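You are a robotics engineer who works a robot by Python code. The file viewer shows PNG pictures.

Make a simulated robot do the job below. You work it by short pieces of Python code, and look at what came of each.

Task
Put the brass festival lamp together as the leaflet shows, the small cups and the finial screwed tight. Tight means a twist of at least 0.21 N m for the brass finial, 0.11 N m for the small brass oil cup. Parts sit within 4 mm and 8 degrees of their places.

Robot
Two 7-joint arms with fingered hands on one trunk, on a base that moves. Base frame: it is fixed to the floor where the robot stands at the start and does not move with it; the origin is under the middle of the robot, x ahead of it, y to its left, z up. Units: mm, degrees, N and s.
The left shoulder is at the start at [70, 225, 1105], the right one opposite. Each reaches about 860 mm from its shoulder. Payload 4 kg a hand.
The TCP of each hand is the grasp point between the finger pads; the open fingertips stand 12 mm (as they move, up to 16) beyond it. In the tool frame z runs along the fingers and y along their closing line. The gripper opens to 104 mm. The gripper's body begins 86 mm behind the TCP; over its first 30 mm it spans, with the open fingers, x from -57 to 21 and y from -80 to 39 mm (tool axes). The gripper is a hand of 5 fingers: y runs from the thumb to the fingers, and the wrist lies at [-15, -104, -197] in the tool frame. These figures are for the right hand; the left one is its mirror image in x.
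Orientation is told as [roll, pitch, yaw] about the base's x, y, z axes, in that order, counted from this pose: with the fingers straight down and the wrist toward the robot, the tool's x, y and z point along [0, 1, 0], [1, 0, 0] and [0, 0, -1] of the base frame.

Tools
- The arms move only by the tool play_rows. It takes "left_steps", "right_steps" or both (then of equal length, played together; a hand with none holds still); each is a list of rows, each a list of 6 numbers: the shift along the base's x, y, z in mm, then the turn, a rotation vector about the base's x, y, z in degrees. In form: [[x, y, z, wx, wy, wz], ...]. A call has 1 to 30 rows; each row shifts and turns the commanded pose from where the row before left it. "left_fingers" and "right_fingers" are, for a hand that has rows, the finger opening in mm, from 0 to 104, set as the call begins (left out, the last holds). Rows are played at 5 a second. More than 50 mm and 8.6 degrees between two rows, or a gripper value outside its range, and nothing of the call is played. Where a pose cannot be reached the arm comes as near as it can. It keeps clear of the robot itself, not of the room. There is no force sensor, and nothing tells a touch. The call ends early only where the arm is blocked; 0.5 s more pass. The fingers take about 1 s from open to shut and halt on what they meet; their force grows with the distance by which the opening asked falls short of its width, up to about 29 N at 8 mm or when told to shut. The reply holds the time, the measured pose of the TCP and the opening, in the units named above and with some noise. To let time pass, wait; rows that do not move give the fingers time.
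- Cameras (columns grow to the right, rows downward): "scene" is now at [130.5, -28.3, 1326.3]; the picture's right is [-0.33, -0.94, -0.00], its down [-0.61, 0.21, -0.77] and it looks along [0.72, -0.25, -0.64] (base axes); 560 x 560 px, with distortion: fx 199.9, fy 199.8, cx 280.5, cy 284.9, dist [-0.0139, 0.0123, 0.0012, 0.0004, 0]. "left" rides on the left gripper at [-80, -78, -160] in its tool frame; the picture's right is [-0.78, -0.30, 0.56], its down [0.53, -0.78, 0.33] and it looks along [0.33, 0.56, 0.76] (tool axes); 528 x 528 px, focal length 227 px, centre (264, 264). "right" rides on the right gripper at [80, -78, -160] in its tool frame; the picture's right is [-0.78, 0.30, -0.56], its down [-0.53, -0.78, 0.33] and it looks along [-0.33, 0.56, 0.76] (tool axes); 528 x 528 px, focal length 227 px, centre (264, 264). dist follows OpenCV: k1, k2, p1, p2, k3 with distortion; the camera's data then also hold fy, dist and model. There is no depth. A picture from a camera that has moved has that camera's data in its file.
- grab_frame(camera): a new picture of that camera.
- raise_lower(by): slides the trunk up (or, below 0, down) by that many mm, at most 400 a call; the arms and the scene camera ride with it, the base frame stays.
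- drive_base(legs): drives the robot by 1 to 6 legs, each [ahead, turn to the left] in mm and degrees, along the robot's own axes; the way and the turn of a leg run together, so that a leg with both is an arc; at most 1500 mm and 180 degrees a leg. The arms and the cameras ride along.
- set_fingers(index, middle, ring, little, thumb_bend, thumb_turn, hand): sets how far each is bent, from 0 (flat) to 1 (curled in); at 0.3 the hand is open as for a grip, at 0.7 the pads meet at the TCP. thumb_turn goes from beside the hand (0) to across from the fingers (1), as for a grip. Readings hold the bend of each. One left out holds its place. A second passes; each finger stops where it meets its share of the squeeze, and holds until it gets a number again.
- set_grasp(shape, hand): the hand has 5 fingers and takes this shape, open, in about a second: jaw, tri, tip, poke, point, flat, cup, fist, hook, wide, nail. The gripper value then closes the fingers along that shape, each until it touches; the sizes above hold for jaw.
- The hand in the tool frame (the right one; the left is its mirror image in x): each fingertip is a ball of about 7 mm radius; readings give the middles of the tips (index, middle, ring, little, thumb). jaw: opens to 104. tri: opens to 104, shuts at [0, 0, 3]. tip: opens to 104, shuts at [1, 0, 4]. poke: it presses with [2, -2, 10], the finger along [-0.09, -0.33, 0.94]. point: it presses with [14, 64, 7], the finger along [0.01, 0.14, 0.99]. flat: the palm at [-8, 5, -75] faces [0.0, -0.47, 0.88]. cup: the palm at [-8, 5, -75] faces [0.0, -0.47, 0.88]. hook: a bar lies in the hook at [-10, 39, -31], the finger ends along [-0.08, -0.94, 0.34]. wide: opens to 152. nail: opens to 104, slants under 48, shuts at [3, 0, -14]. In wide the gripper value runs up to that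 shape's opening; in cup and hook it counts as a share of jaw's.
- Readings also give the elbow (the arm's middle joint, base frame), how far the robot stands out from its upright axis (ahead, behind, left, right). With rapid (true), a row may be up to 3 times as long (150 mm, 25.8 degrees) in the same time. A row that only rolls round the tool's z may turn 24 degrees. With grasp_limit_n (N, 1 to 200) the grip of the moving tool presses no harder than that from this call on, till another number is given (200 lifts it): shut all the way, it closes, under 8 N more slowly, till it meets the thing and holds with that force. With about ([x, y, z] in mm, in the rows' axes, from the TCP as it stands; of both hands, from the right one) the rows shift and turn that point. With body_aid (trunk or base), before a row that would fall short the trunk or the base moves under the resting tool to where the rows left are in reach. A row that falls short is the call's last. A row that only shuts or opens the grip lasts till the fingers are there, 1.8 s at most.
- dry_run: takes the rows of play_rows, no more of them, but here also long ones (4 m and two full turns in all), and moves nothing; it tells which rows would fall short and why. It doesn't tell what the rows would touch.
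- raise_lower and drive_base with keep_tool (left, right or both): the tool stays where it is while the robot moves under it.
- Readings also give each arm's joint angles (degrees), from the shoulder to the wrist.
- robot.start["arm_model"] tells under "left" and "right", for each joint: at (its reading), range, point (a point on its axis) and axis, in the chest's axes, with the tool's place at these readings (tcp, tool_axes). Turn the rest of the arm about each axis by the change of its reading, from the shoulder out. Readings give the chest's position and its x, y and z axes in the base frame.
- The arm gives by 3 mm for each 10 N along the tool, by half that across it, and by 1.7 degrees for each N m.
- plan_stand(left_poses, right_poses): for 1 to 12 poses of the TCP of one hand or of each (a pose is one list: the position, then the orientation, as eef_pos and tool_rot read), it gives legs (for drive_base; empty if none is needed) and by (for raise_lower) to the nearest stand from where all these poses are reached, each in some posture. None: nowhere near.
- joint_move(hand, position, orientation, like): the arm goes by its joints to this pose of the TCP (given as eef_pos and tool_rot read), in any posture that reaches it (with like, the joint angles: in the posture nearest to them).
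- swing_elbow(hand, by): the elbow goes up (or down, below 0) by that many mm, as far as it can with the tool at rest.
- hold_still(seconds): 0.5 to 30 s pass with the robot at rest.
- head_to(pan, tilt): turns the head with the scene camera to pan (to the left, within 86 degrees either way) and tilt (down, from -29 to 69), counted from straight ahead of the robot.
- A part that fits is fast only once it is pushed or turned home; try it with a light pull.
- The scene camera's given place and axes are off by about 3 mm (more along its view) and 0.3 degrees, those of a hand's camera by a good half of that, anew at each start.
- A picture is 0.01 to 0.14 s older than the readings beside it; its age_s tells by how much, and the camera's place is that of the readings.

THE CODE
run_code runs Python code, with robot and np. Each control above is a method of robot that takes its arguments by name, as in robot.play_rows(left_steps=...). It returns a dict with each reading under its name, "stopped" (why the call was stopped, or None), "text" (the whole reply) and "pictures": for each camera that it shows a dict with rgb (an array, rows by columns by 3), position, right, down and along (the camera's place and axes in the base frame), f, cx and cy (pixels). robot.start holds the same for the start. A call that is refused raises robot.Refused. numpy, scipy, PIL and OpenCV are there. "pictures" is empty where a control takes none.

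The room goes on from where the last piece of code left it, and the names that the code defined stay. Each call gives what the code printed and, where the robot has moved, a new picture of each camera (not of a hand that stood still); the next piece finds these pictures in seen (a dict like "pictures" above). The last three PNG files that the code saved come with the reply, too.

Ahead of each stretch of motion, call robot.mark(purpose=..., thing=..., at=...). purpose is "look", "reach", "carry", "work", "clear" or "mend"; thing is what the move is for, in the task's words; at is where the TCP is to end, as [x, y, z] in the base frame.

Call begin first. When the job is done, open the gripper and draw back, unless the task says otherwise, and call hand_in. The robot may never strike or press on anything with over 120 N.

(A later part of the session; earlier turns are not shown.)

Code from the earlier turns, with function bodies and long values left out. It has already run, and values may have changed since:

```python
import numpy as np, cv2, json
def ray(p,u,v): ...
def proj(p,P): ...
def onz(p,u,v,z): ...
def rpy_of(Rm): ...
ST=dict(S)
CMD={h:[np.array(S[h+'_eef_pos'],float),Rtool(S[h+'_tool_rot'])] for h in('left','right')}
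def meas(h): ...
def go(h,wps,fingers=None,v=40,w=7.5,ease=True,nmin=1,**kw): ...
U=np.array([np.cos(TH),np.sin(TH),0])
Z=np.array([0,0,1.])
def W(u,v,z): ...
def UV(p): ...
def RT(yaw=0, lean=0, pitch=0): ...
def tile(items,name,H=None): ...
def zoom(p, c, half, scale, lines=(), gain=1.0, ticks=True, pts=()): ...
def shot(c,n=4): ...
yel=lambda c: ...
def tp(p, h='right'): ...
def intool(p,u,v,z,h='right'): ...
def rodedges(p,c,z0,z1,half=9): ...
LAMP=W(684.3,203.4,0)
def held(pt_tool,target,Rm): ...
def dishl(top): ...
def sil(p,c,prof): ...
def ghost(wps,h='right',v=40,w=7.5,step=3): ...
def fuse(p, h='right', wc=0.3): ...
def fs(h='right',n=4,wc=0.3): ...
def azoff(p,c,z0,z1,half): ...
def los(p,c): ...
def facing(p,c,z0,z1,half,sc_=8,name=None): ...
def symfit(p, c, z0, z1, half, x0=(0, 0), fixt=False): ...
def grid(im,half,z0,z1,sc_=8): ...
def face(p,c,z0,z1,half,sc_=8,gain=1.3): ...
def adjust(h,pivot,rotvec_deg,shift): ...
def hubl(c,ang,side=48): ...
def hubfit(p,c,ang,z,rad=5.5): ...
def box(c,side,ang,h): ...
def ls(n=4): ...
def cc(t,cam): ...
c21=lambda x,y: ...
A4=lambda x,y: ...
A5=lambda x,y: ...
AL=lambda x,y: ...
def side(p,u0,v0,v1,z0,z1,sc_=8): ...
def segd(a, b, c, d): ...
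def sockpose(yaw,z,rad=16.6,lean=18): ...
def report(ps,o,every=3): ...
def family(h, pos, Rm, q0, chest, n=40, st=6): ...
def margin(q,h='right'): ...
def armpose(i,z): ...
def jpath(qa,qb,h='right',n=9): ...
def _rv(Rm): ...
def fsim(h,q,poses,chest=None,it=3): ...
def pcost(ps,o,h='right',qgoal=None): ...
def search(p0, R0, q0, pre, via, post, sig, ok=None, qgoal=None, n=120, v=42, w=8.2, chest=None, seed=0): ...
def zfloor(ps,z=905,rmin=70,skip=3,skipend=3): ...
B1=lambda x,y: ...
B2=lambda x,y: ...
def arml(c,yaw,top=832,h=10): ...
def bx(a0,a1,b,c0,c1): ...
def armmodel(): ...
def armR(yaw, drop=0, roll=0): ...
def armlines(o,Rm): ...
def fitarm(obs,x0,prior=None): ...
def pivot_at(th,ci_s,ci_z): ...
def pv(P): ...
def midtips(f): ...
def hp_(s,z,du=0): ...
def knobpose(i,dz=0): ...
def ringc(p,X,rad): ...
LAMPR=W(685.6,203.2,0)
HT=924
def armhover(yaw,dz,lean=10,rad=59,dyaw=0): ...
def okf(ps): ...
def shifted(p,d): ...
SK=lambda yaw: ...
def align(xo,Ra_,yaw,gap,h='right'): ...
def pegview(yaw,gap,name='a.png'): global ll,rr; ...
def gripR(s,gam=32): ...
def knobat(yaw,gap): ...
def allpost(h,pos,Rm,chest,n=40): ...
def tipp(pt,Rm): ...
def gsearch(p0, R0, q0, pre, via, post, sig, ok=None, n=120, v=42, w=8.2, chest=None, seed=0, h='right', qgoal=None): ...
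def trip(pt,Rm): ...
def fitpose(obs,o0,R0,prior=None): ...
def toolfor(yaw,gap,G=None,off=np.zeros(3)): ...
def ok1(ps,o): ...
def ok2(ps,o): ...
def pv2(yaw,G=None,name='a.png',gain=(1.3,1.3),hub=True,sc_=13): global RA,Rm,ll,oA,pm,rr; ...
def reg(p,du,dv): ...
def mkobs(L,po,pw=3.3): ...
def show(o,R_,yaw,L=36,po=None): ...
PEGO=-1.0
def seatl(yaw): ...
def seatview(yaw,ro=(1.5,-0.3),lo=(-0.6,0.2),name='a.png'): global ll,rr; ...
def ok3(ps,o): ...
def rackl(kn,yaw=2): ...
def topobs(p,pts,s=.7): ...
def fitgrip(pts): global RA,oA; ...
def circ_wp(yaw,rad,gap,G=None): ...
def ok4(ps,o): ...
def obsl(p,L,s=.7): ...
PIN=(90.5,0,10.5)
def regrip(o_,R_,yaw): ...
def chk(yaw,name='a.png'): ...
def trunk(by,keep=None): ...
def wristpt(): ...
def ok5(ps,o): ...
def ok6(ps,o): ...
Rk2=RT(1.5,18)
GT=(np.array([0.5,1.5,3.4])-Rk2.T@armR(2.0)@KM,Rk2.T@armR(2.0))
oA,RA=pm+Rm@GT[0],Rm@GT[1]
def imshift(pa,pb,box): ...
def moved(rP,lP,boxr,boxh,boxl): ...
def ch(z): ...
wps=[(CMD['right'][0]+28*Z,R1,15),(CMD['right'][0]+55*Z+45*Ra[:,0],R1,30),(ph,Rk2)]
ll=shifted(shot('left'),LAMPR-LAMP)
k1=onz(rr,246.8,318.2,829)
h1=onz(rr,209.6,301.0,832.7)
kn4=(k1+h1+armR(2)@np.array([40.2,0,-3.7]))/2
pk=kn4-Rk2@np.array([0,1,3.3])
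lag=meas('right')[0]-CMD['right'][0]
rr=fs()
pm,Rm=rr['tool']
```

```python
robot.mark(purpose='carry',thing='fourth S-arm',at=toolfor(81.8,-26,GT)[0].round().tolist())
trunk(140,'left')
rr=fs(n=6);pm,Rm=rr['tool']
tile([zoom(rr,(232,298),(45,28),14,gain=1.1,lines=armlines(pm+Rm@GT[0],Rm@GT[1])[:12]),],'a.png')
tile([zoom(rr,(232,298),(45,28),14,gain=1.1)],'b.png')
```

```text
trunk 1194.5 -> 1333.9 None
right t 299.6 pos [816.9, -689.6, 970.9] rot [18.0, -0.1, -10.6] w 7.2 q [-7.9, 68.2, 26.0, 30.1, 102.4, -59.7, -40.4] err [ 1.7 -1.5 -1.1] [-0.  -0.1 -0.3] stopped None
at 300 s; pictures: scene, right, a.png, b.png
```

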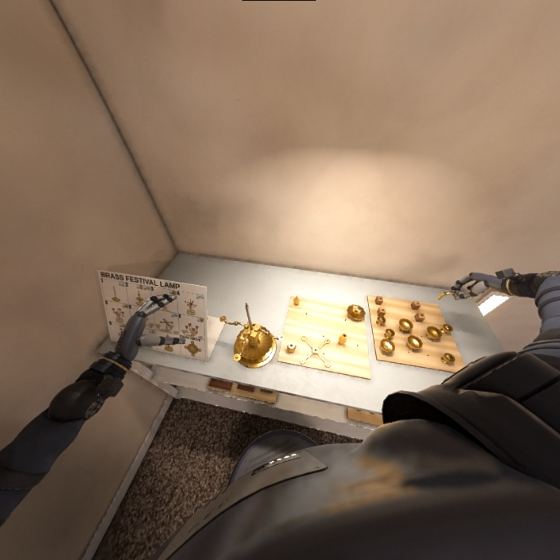

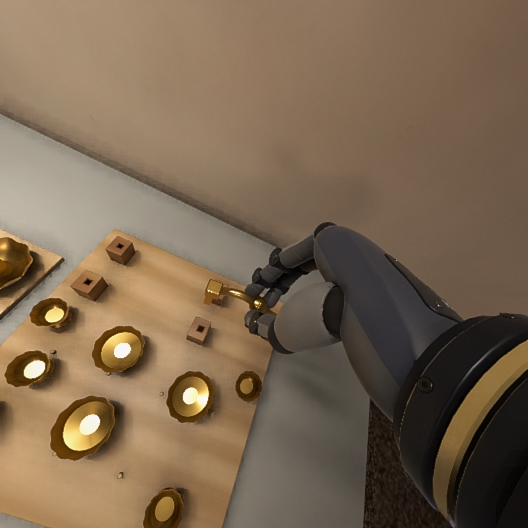

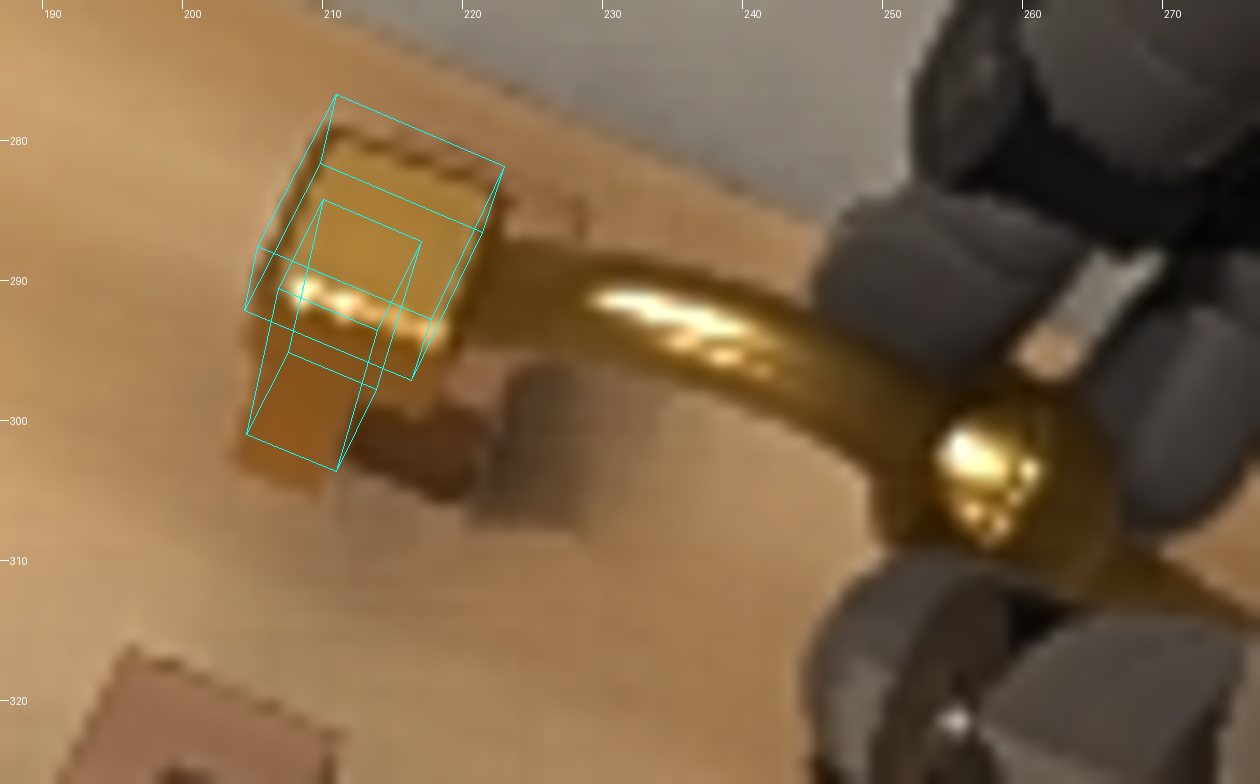

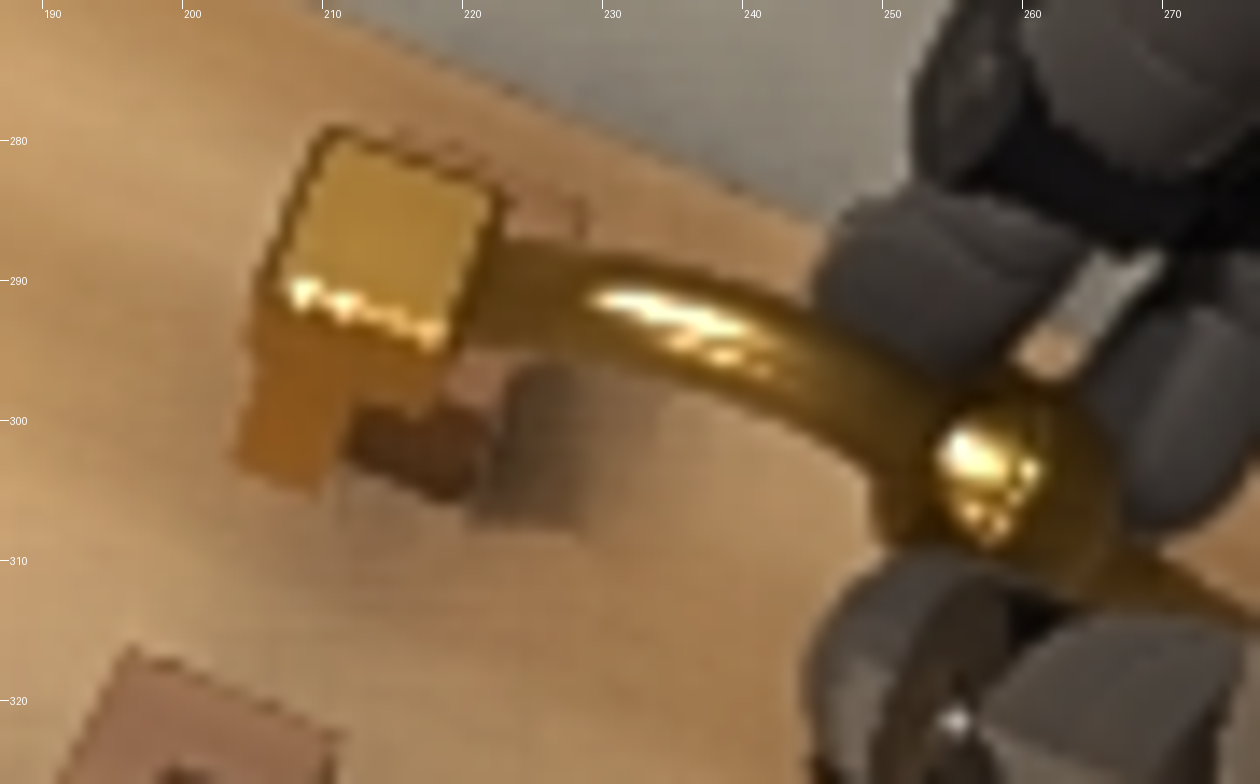

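```python
rcups=rr;scups=shot('scene')
GR=fitgrip([(210.3,278.3),(223.2,283.5),(206.3,290.3),(219,295.3),(203.3,303),(209.6,305.6),(257.8,305.3)])
yw=81.8;Ra=armR(yw)
pf,Rf=toolfor(yw,14);print(UV(pf),rpy_of(Rf))
wps=[(W(880,-150,1010),RT(45,18)),circ_wp(yw,45,45),circ_wp(yw,6,30)+(25,),(pf,Rf,12)]
ps,o=ghost(wps,v=42,w=7);report(ps,fsim('right',ST['right_joint angles'],ps),2)
```

```text
[ 0.8  0.7  0.   0.1 -0.6 -0.2 -0.4 -0.4 -0.3  0.1  0.2 -0.2  0.3 -0.   0.   0.5  0.   0.7]
knob [-0.3  1.4  3. ] rot [-0.6  2.6  3.4]
[743.  193.5 973.3] [15.4 -0.7 66.1]
rows 22 maxerr 0.0 margin [ 33.9  57.3 105.9  37.7  60.3  46.3 135.4] min|J6| 51.0 elbow zmin 1115 end [ 35.6  34.3 -41.1  93.7  67.6 -65.   -6.7] [ 660.9 -205.9 1115.3]
[ 935. -487.  974.] yaw 4 [-18.  67.  31.  40. 104. -58. -37.] elb [ 568. -423. 1215.] fore-rod 652 cam-rod 695 e 0.2
[ 923. -408.  982.] yaw 14 [-30.  65.  36.  60. 103. -57. -29.] elb [ 539. -436. 1212.] fore-rod 669 cam-rod 629 e 0.1
[ 910. -330.  991.] yaw 23 [-32.  64.  35.  74. 101. -56. -25.] elb [ 535. -438. 1213.] fore-rod 653 cam-rod 565 e 0.0
[ 897. -251.  999.] yaw 33 [-29.  67.  28.  83. 101. -55. -22.] elb [ 548. -435. 1220.] fore-rod 606 cam-rod 502 e 0.0
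[ 884. -172. 1008.] yaw 42 [-19.  72.  13.  89. 102. -52. -20.] elb [ 577. -426. 1235.] fore-rod 543 cam-rod 440 e 0.1
[ 865.  -94. 1009.] yaw 50 [  1.  72.  -8.  95.  97. -52. -15.] elb [ 605. -404. 1227.] fore-rod 473 cam-rod 374 e 0.0
[ 843.  -17. 1008.] yaw 58 [ 16.  63. -20.  97.  87. -58. -11.] elb [ 628. -364. 1189.] fore-rod 402 cam-rod 306 e 0.0
[ 822.   61. 1006.] yaw 66 [ 28.  53. -28.  97.  80. -63.  -9.] elb [ 651. -308. 1158.] fore-rod 332 cam-rod 241 e 0.0
[ 801.  138. 1005.] yaw 73 [ 36.  42. -35.  92.  75. -67. -10.] elb [ 670. -242. 1139.] fore-rod 266 cam-rod 179 e 0.0
[771. 189. 998.] yaw 78 [ 39.  35. -40.  90.  71. -68.  -9.] elb [ 673. -201. 1129.] fore-rod 214 cam-rod 134 e 0.0
[745. 193. 979.] yaw 78 [ 36.  34. -41.  94.  68. -66.  -7.] elb [ 663. -206. 1117.] fore-rod 187 cam-rod 113 e 0.1
[743. 193. 973.] yaw 78 [ 36.  34. -41.  94.  68. -65.  -7.] elb [ 661. -206. 1115.] fore-rod 183 cam-rod 109 e 0.0
at 300 s; pictures: none, as the robot has not moved
```

```python
go('right',wps,v=42,w=7)
pv2(yw,gain=(1,1.5));show(oA,RA,yw)
```

```text
right t 304.9 pos [767.9, 37.1, 972.2] rot [15.4, -0.8, 66.1] w 8.4 q [34.5, 33.0, -38.5, 93.5, 66.5, -66.9, -7.8] err [ 1.  -0.4 -1.1] [ 0.1 -0.  -0. ] stopped None
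tip in socket frame (a,b,z) [ 1.1  0.2 13.5] rot err about a,b,z [ 0.1 -0.   0. ]
at 305 s; pictures: scene, right, a.png, b.png
```

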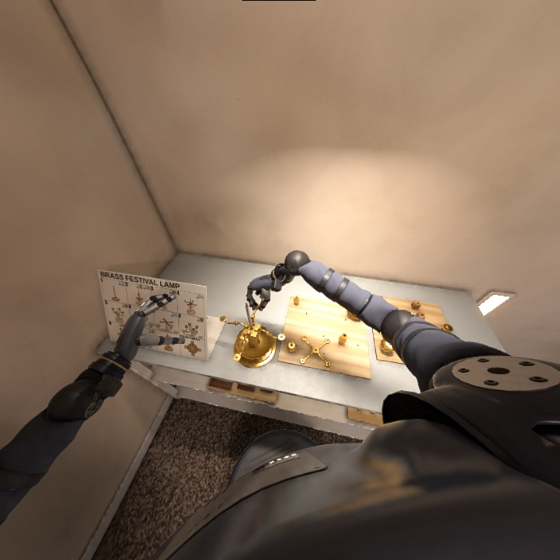

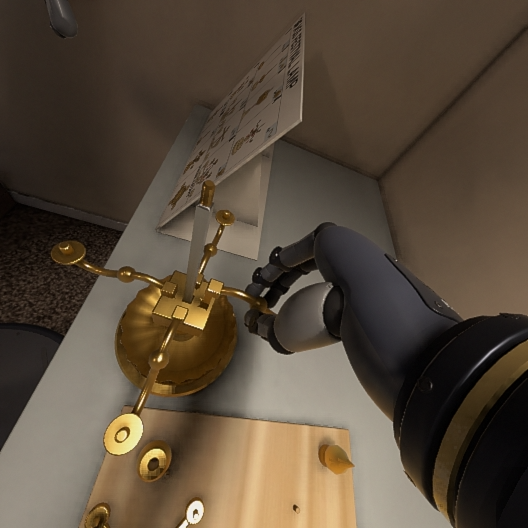

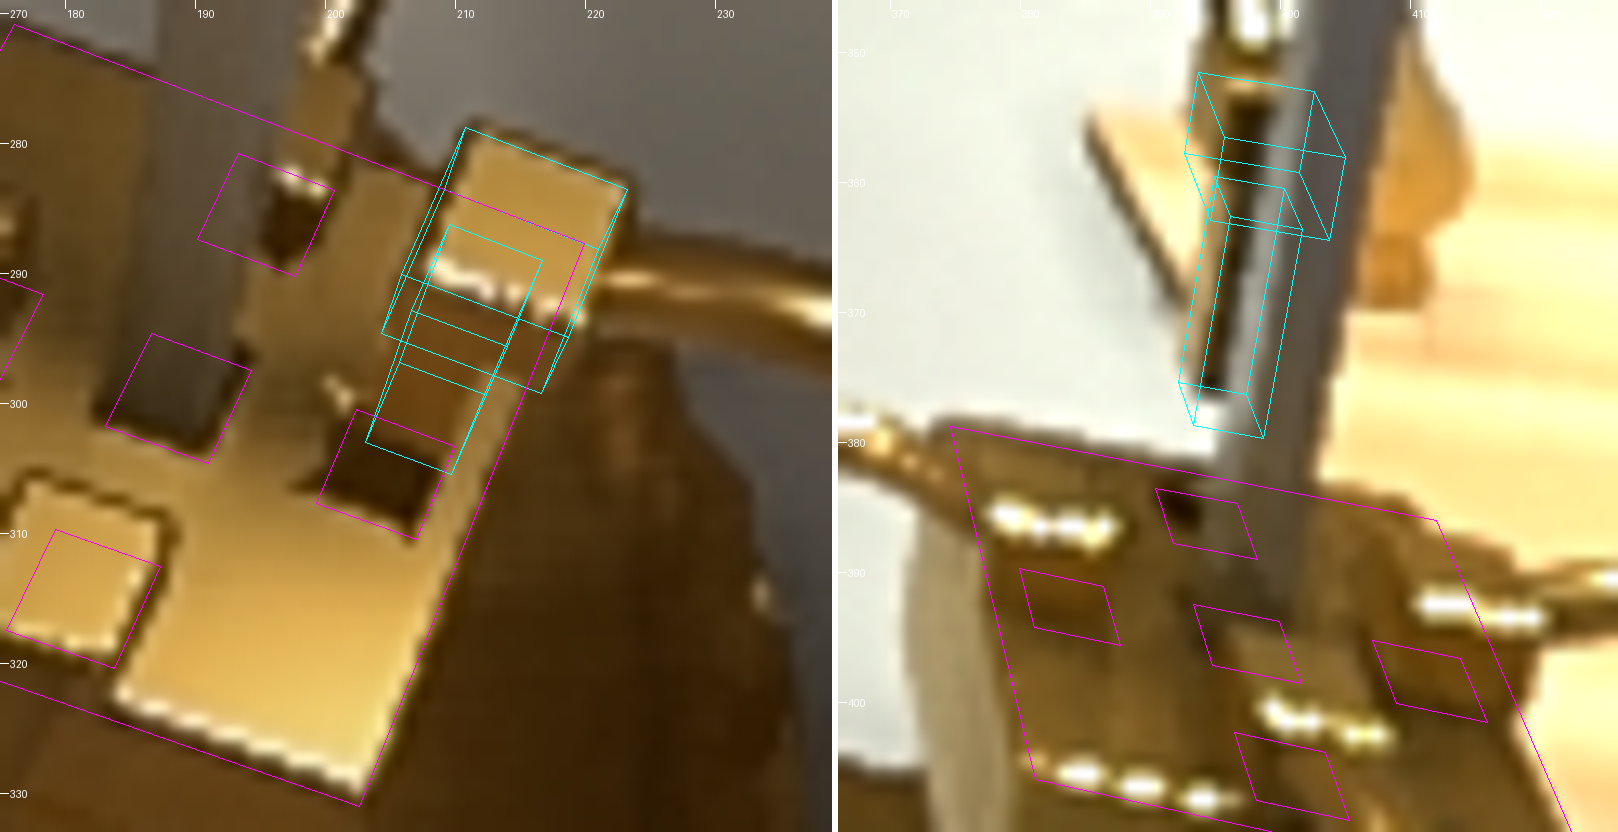

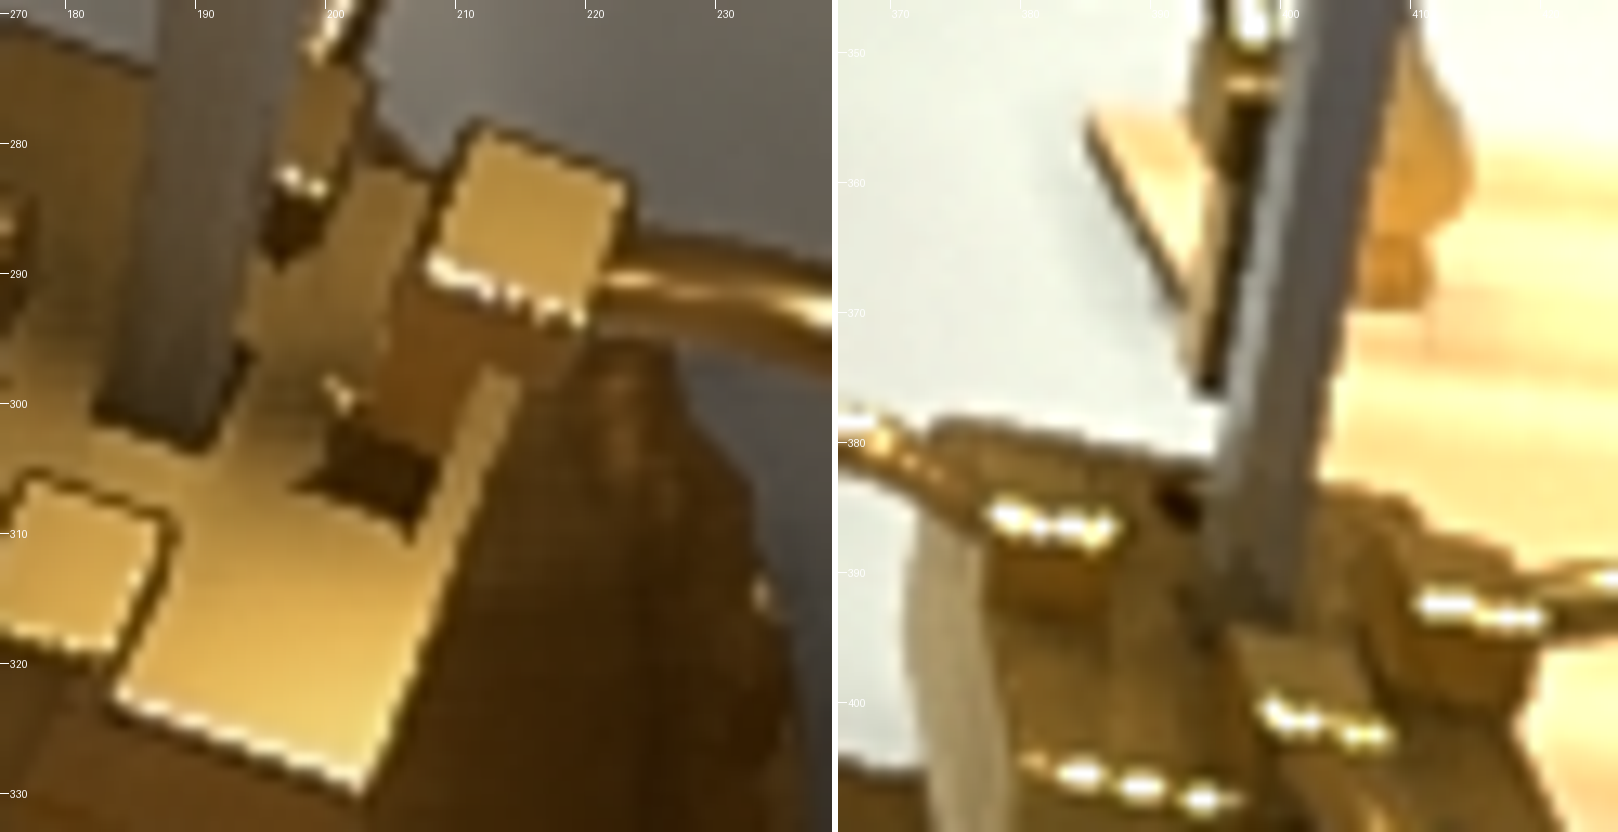

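```python
rr=fs(n=8);ll=shifted(shot('left',8),LAMPR-LAMP);pm,Rm=rr['tool'];oA,RA=pm+Rm@GR[0],Rm@GR[1]
hubc=lambda a,b:LAMPR+HT*Z+Ra@np.array([a,b,0.])
def hreg(p,L):
    d=np.array([np.array([u,v])-proj(p,hubc(a,b)) for a,b,u,v in L]);print('hub res',(d-d.mean(0)).round(1).tolist(),d.mean(0));return reg(p,*d.mean(0))
r2=hreg(rr,[(20.5,-4,206.7,309.3),(12.5,-4,198.9,306.3),(-4,-4,182,301.2),(4,-4,190.5,304),(4,4,194.5,295.8)])
l2=hreg(ll,[(24,24,373.2,378.2),(24,-24,410,384.2),(-24,24,380,404.6),(-24,-24,423,414.5)])
ob=topobs(r2,[(211.3,277.6),(223.8,282.8),(207.2,289.8),(220,294.6),(202.8,301.7),(209.3,304.3),(257.8,305.3)],.5)
ob+=obsl(l2,[((PEGO-3.3,3.3,-36),393.3,376.7),((PEGO+3.3,3.3,-36),392.2,373.5)],.5)
o_,R_,e=fitpose(ob,oA,RA);print(e.round(1));show(o_,R_,yw);chk(yw)
tile([zoom(ll,(400,345),(40,45),10,gain=1.3,lines=armlines(o_+(proj(l2,o_)-proj(ll,o_))[0]*0,R_))],'b.png')
```

```text
hub res [[0.1, -0.1], [0.0, -0.3], [-0.7, 0.5], [-0.1, 0.4], [0.6, -0.6]] [-0.5 -1.1]
hub res [[0.2, 0.6], [-0.4, -0.6], [0.5, -0.1], [-0.3, 0.1]] [-1.7 -1.2]
[ 0.7  0.8  0.5  0.4 -0.9 -0.6 -0.7 -0.1 -1.3  0.6 -0.9  0.5  1.4 -0.3 -0.9 -0.5 -1.2 -0.4]
tip in socket frame (a,b,z) [ 0.8 -0.9 15.6] rot err about a,b,z [-0.1  2.3  0.3]
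at 305 s; pictures: a.png, b.png
```

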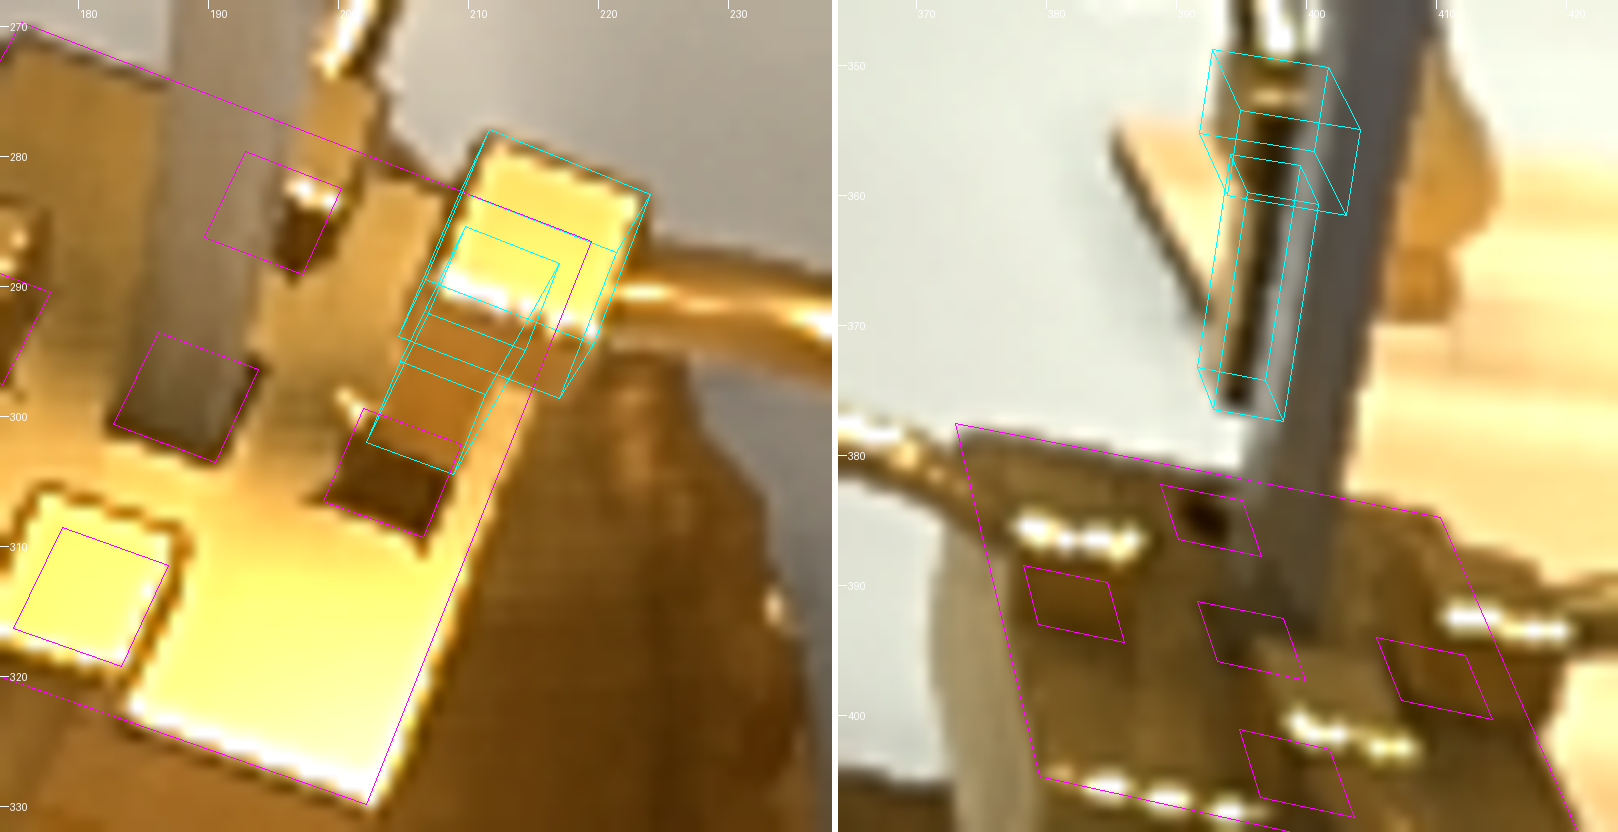

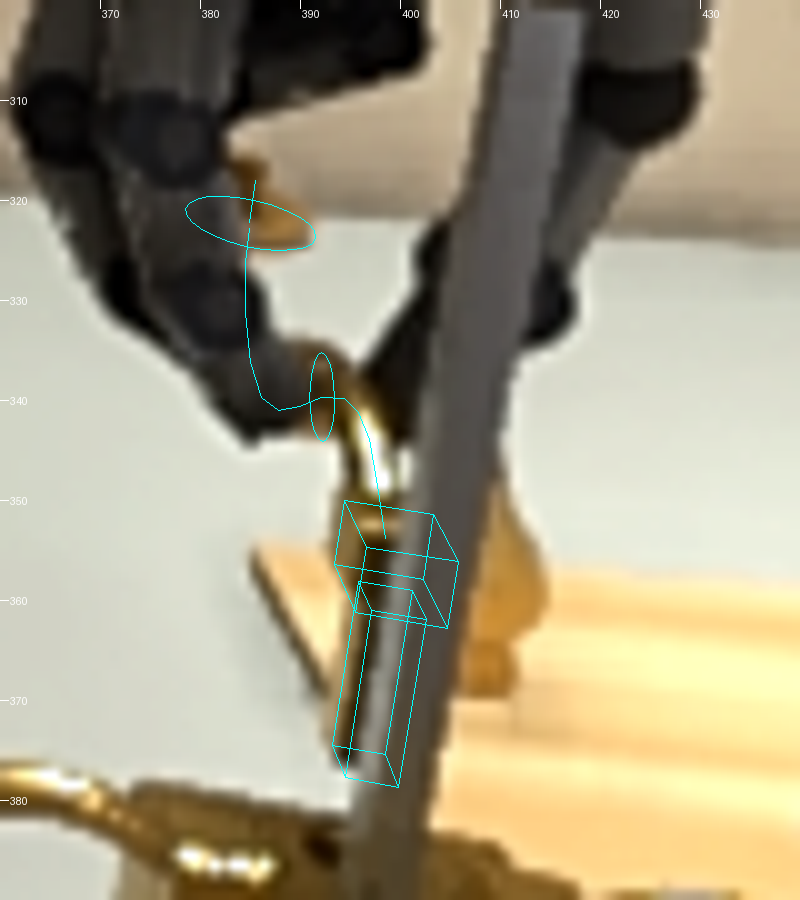

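```python
ob+=obsl(l2,[(PIN,384.8,316.3)],.6)
o_,R_,e=fitpose(ob,oA,RA);show(o_,R_,yw)
def regrip2(o_,R_,yaw):
    c=proj(r2,SK(yaw));dd=ray(rr,*c)[1]-ray(r2,*c)[1];dist=np.linalg.norm(SK(yaw)-rr['position'])
    return (Rm.T@(o_+dd*dist-pm),Rm.T@R_)
GR=regrip(o_,R_,yw)
tgt=align(o_,R_,yw,3.0);tgt=(tgt[0]+0.2*Ra[:,1],tgt[1])
go('right',[tgt],v=3,w=1)
pv2(yw,gain=(1,1.5));show(oA,RA,yw)
```

```text
tip in socket frame (a,b,z) [ 0.8 -0.9 15.7] rot err about a,b,z [-0.1  2.3 -0. ]
right t 306.3 pos [766.0, 37.8, 961.0] rot [13.3, -1.1, 66.2] w 8.6 q [33.3, 33.1, -39.3, 94.4, 63.8, -65.1, -7.8] err [ 0.8 -1.4 -1.2] [0.2 0.1 0. ] stopped None
tip in socket frame (a,b,z) [-0.6 -0.   2.8] rot err about a,b,z [0.  0.2 0. ]
at 306 s; pictures: scene, right, a.png, b.png
```

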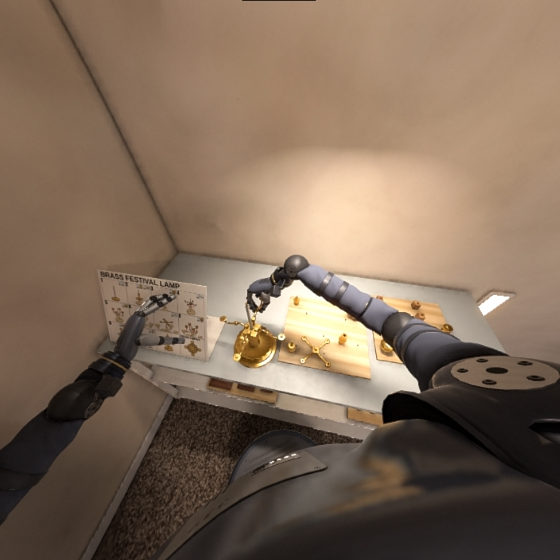

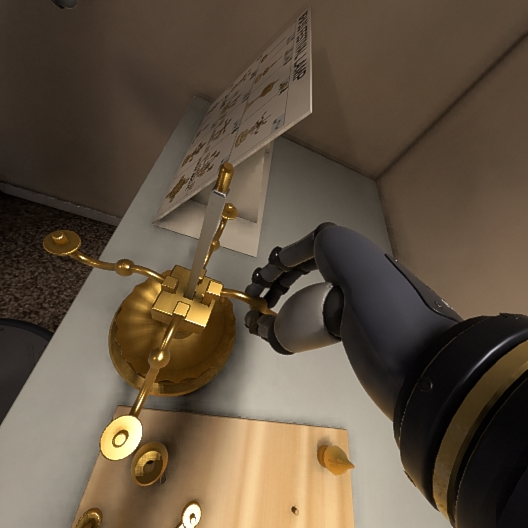

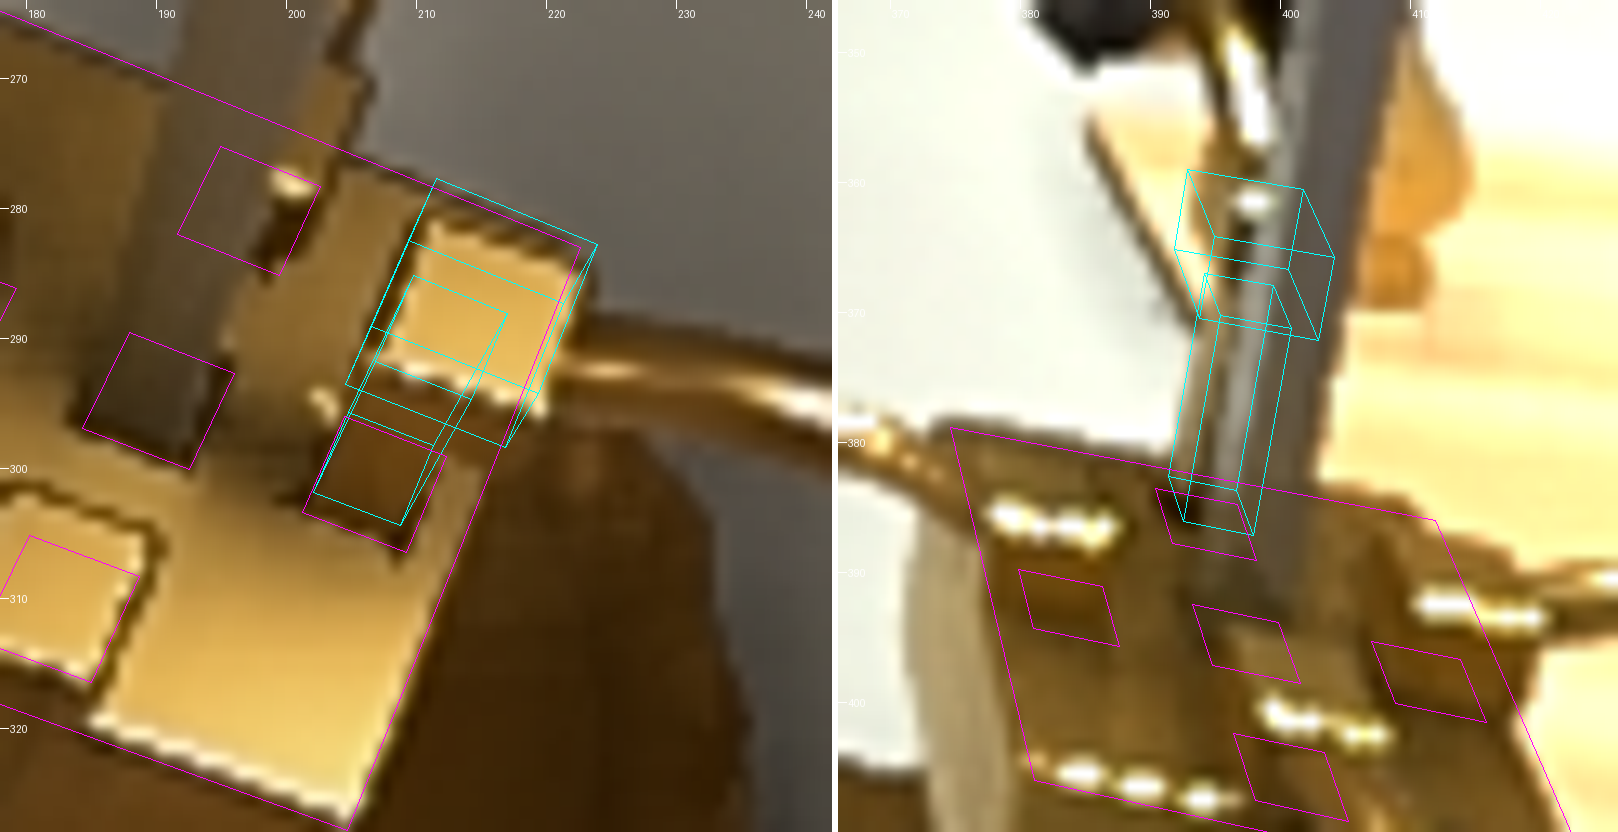

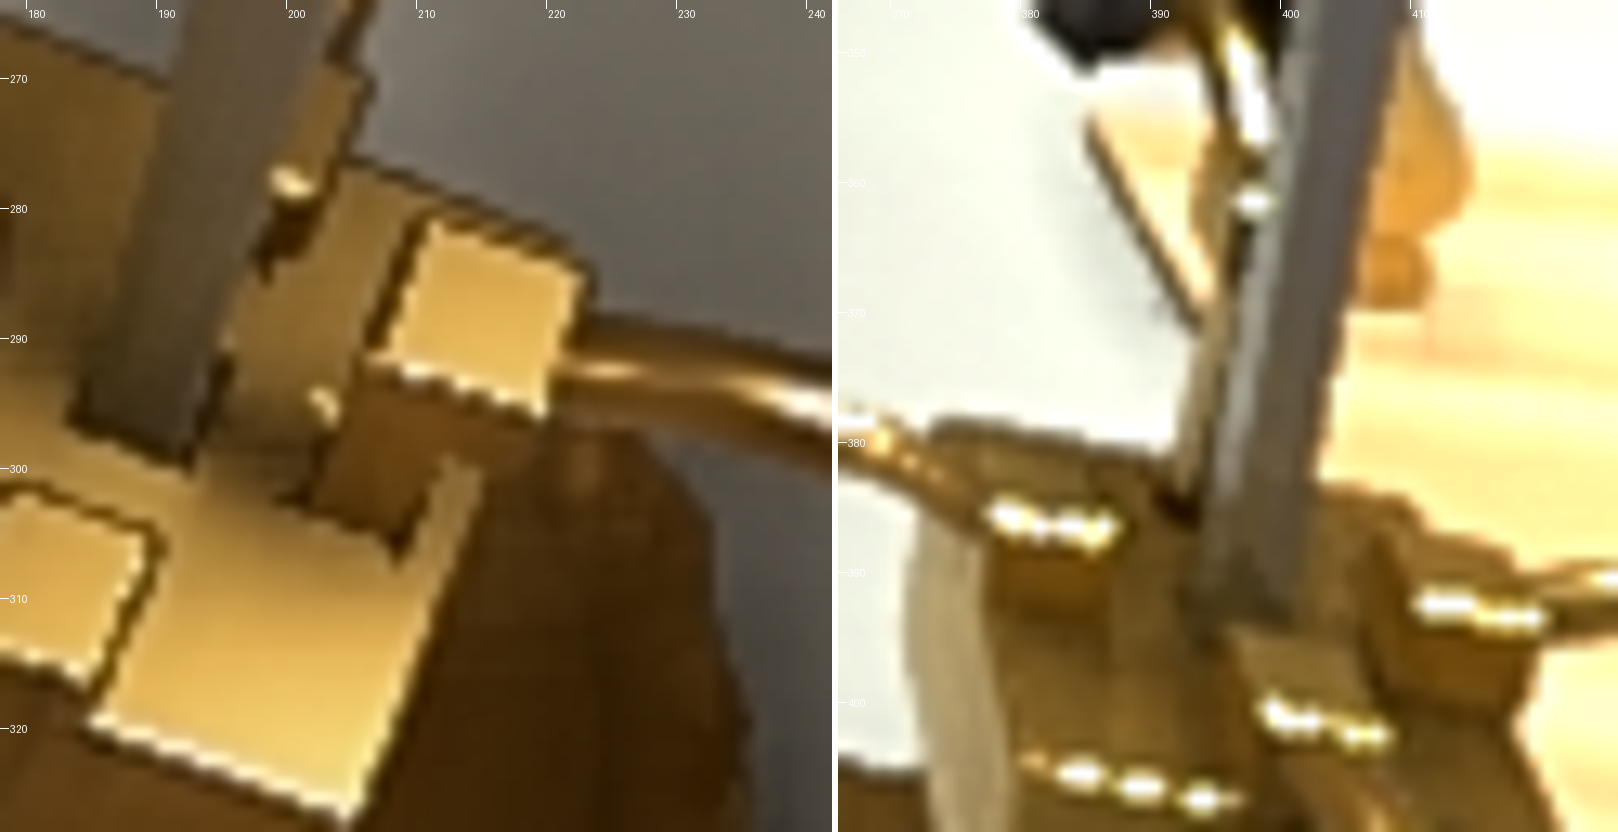

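```python
rr=fs(n=8);ll=shifted(shot('left',8),LAMPR-LAMP);pm,Rm=rr['tool'];oA,RA=pm+Rm@GR[0],Rm@GR[1]
tile([zoom(rr,(232,298),(45,28),14,gain=1.5)],'a.png')
tile([zoom(ll,(395,355),(25,40),12,gain=1.3),zoom(ll,(393,382),(12,12),30,gain=2)],'b.png')
```

```text
at 306 s; pictures: a.png, b.png
```

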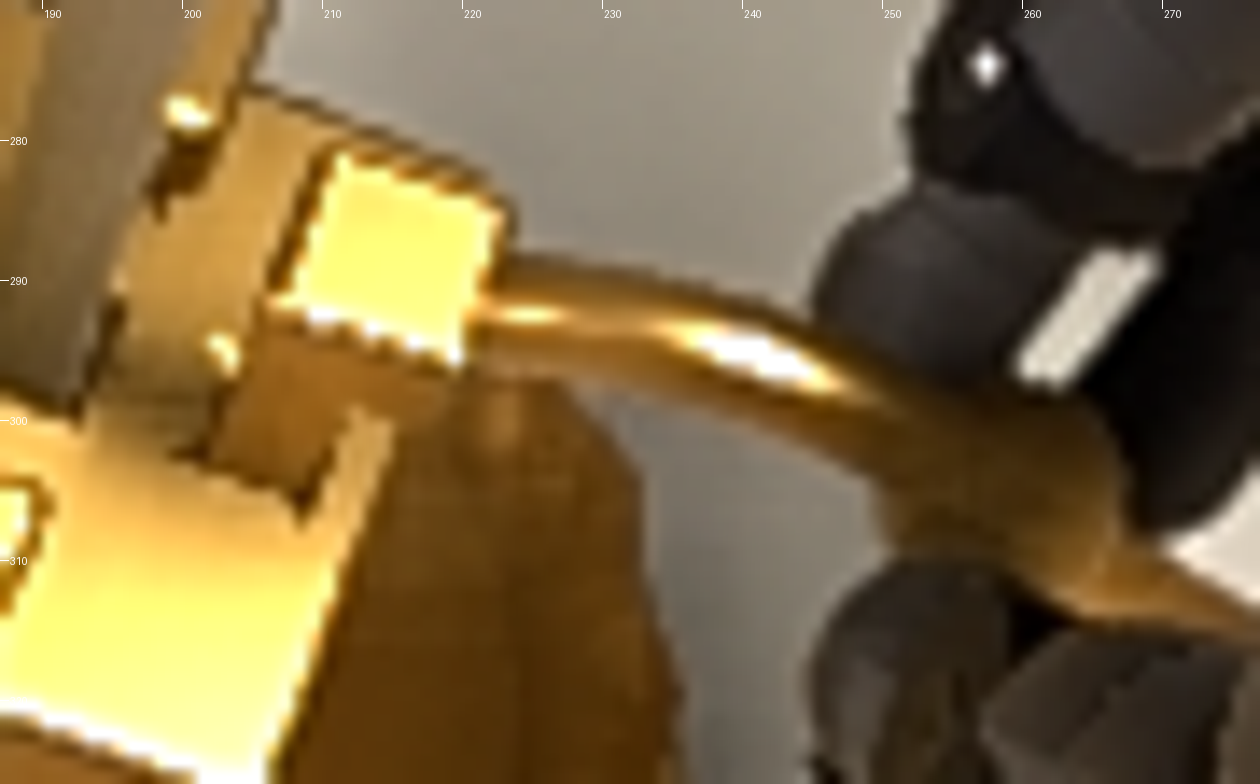

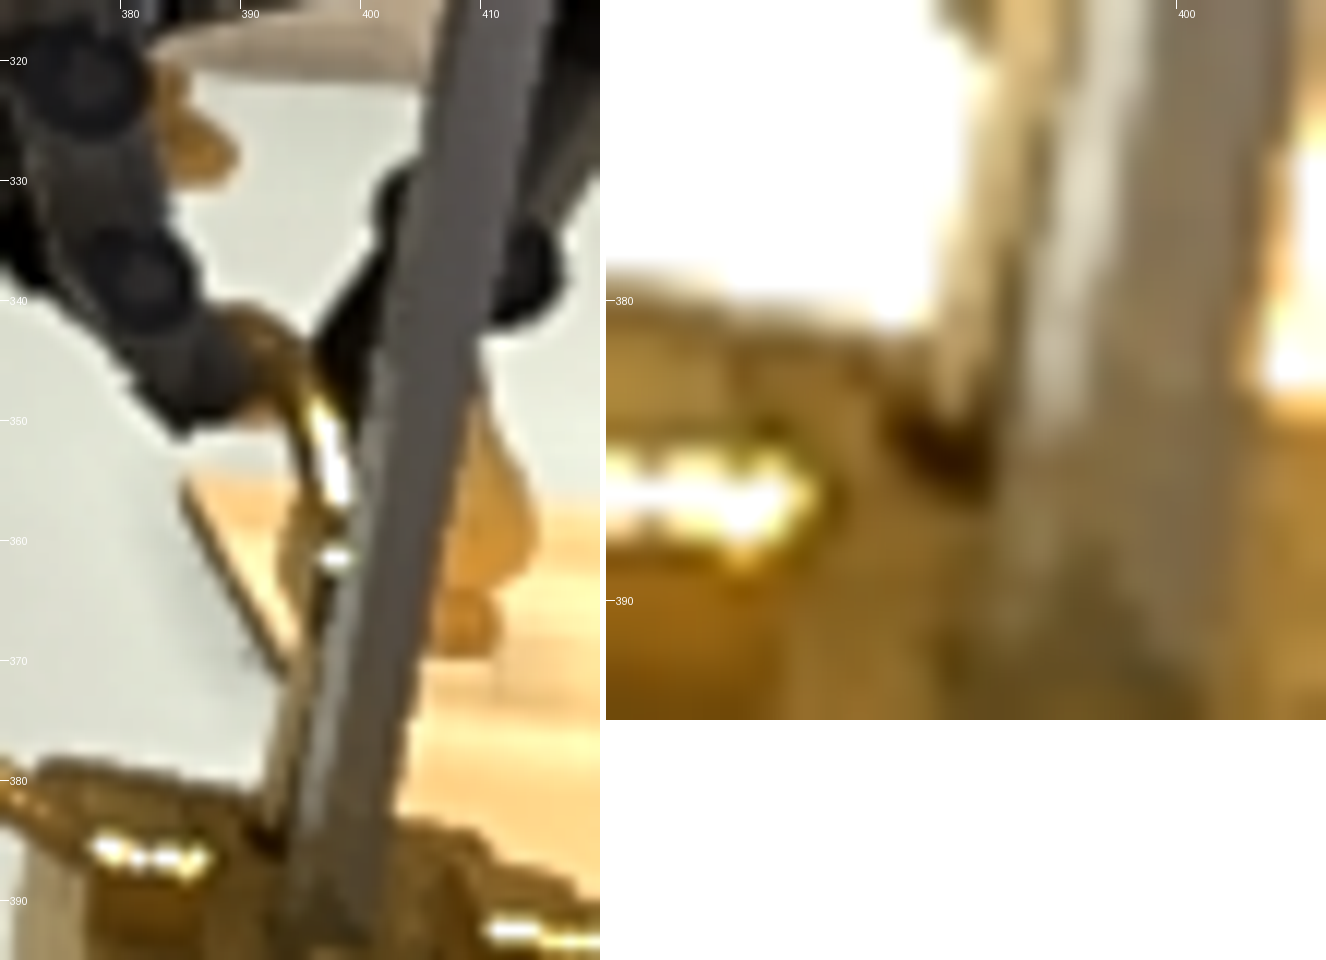

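```python
r2=hreg(rr,[(20.5,-4,208.7,305.7),(12.5,-4,201,302.6),(-4,-4,183.5,296.6),(4,-4,192.3,299.6),(4,4,196,291.3)])
l2=hreg(ll,[(24,24,373.2,378.3),(24,-24,410,384.2),(-24,24,380,404.6),(-24,-24,423,414.5)])
ob=topobs(r2,[(210.3,279.8),(223.6,284.6),(206.3,291.8),(219.8,296.8),(202,302.3),(208.3,304.8),(258,306.3)],.5)
ob+=obsl(l2,[((PEGO-3.3,3.3,-36),393.0,384.4),((PEGO+3.3,3.3,-36),391.8,381.3),(PIN,383.3,320.5),((5.5,5.5,0),394,357.5)],.6)
o_,R_,e=fitpose(ob,oA,RA);print(e.round(1));show(o_,R_,yw);chk(yw)
```

```text
hub res [[-0.2, -0.0], [0.1, -0.0], [-0.4, 0.4], [0.1, 0.3], [0.4, -0.6]] [-0.4 -0.8]
hub res [[0.2, 0.7], [-0.4, -0.6], [0.5, -0.2], [-0.3, 0.1]] [-1.6 -1.3]
[ 0.8  0.1 -0.3  0.  -0.6  0.3 -1.2 -0.2 -0.8  0.8  0.2  0.5  1.2 -0.7 -0.5 -0.3 -0.8 -0.9  0.4  1.6 -0.4 -0.8]
tip in socket frame (a,b,z) [-0.3 -1.8  4.2] rot err about a,b,z [2.3 0.9 2.2]
at 306 s; pictures: a.png
```

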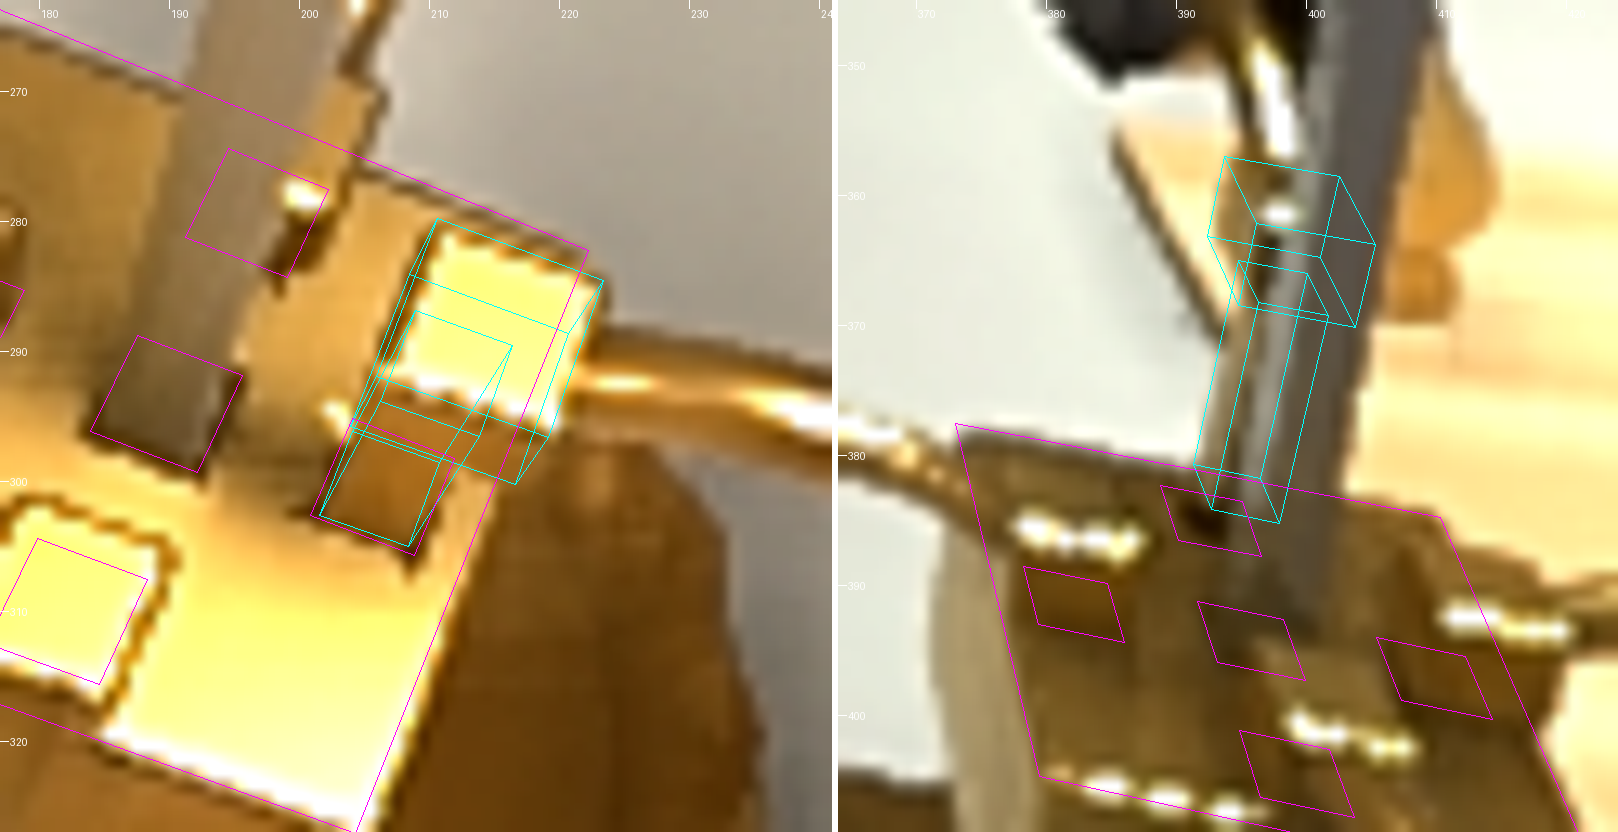

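```python
GR=regrip(o_,R_,yw)
tgt=align(o_,R_,yw,2.5);tgt=(tgt[0]-0.15*Ra[:,1]+0.1*Ra[:,0],tgt[1])
go('right',[tgt],v=1.2,w=1,nmin=3)
rr=fs(n=8);ll=shifted(shot('left',8),LAMPR-LAMP);pm,Rm=rr['tool'];oA,RA=pm+Rm@GR[0],Rm@GR[1];show(oA,RA,yw)
tile([zoom(rr,(205,293),(26,20),20,gain=1.5),zoom(ll,(393,372),(12,20),20,gain=1.7)],'a.png')
```

```text
right t 307.7 pos [767.1, 37.5, 959.4] rot [12.3, 1.4, 64.0] w 8.8 q [34.2, 32.4, -40.4, 94.9, 60.2, -66.8, -3.2] err [ 1.4 -3.1 -1.7] [-0.1  0.3  0. ] stopped None
tip in socket frame (a,b,z) [-0.4 -0.1  2.8] rot err about a,b,z [-0.2  0.1 -0. ]
at 308 s; pictures: scene, a.png
```

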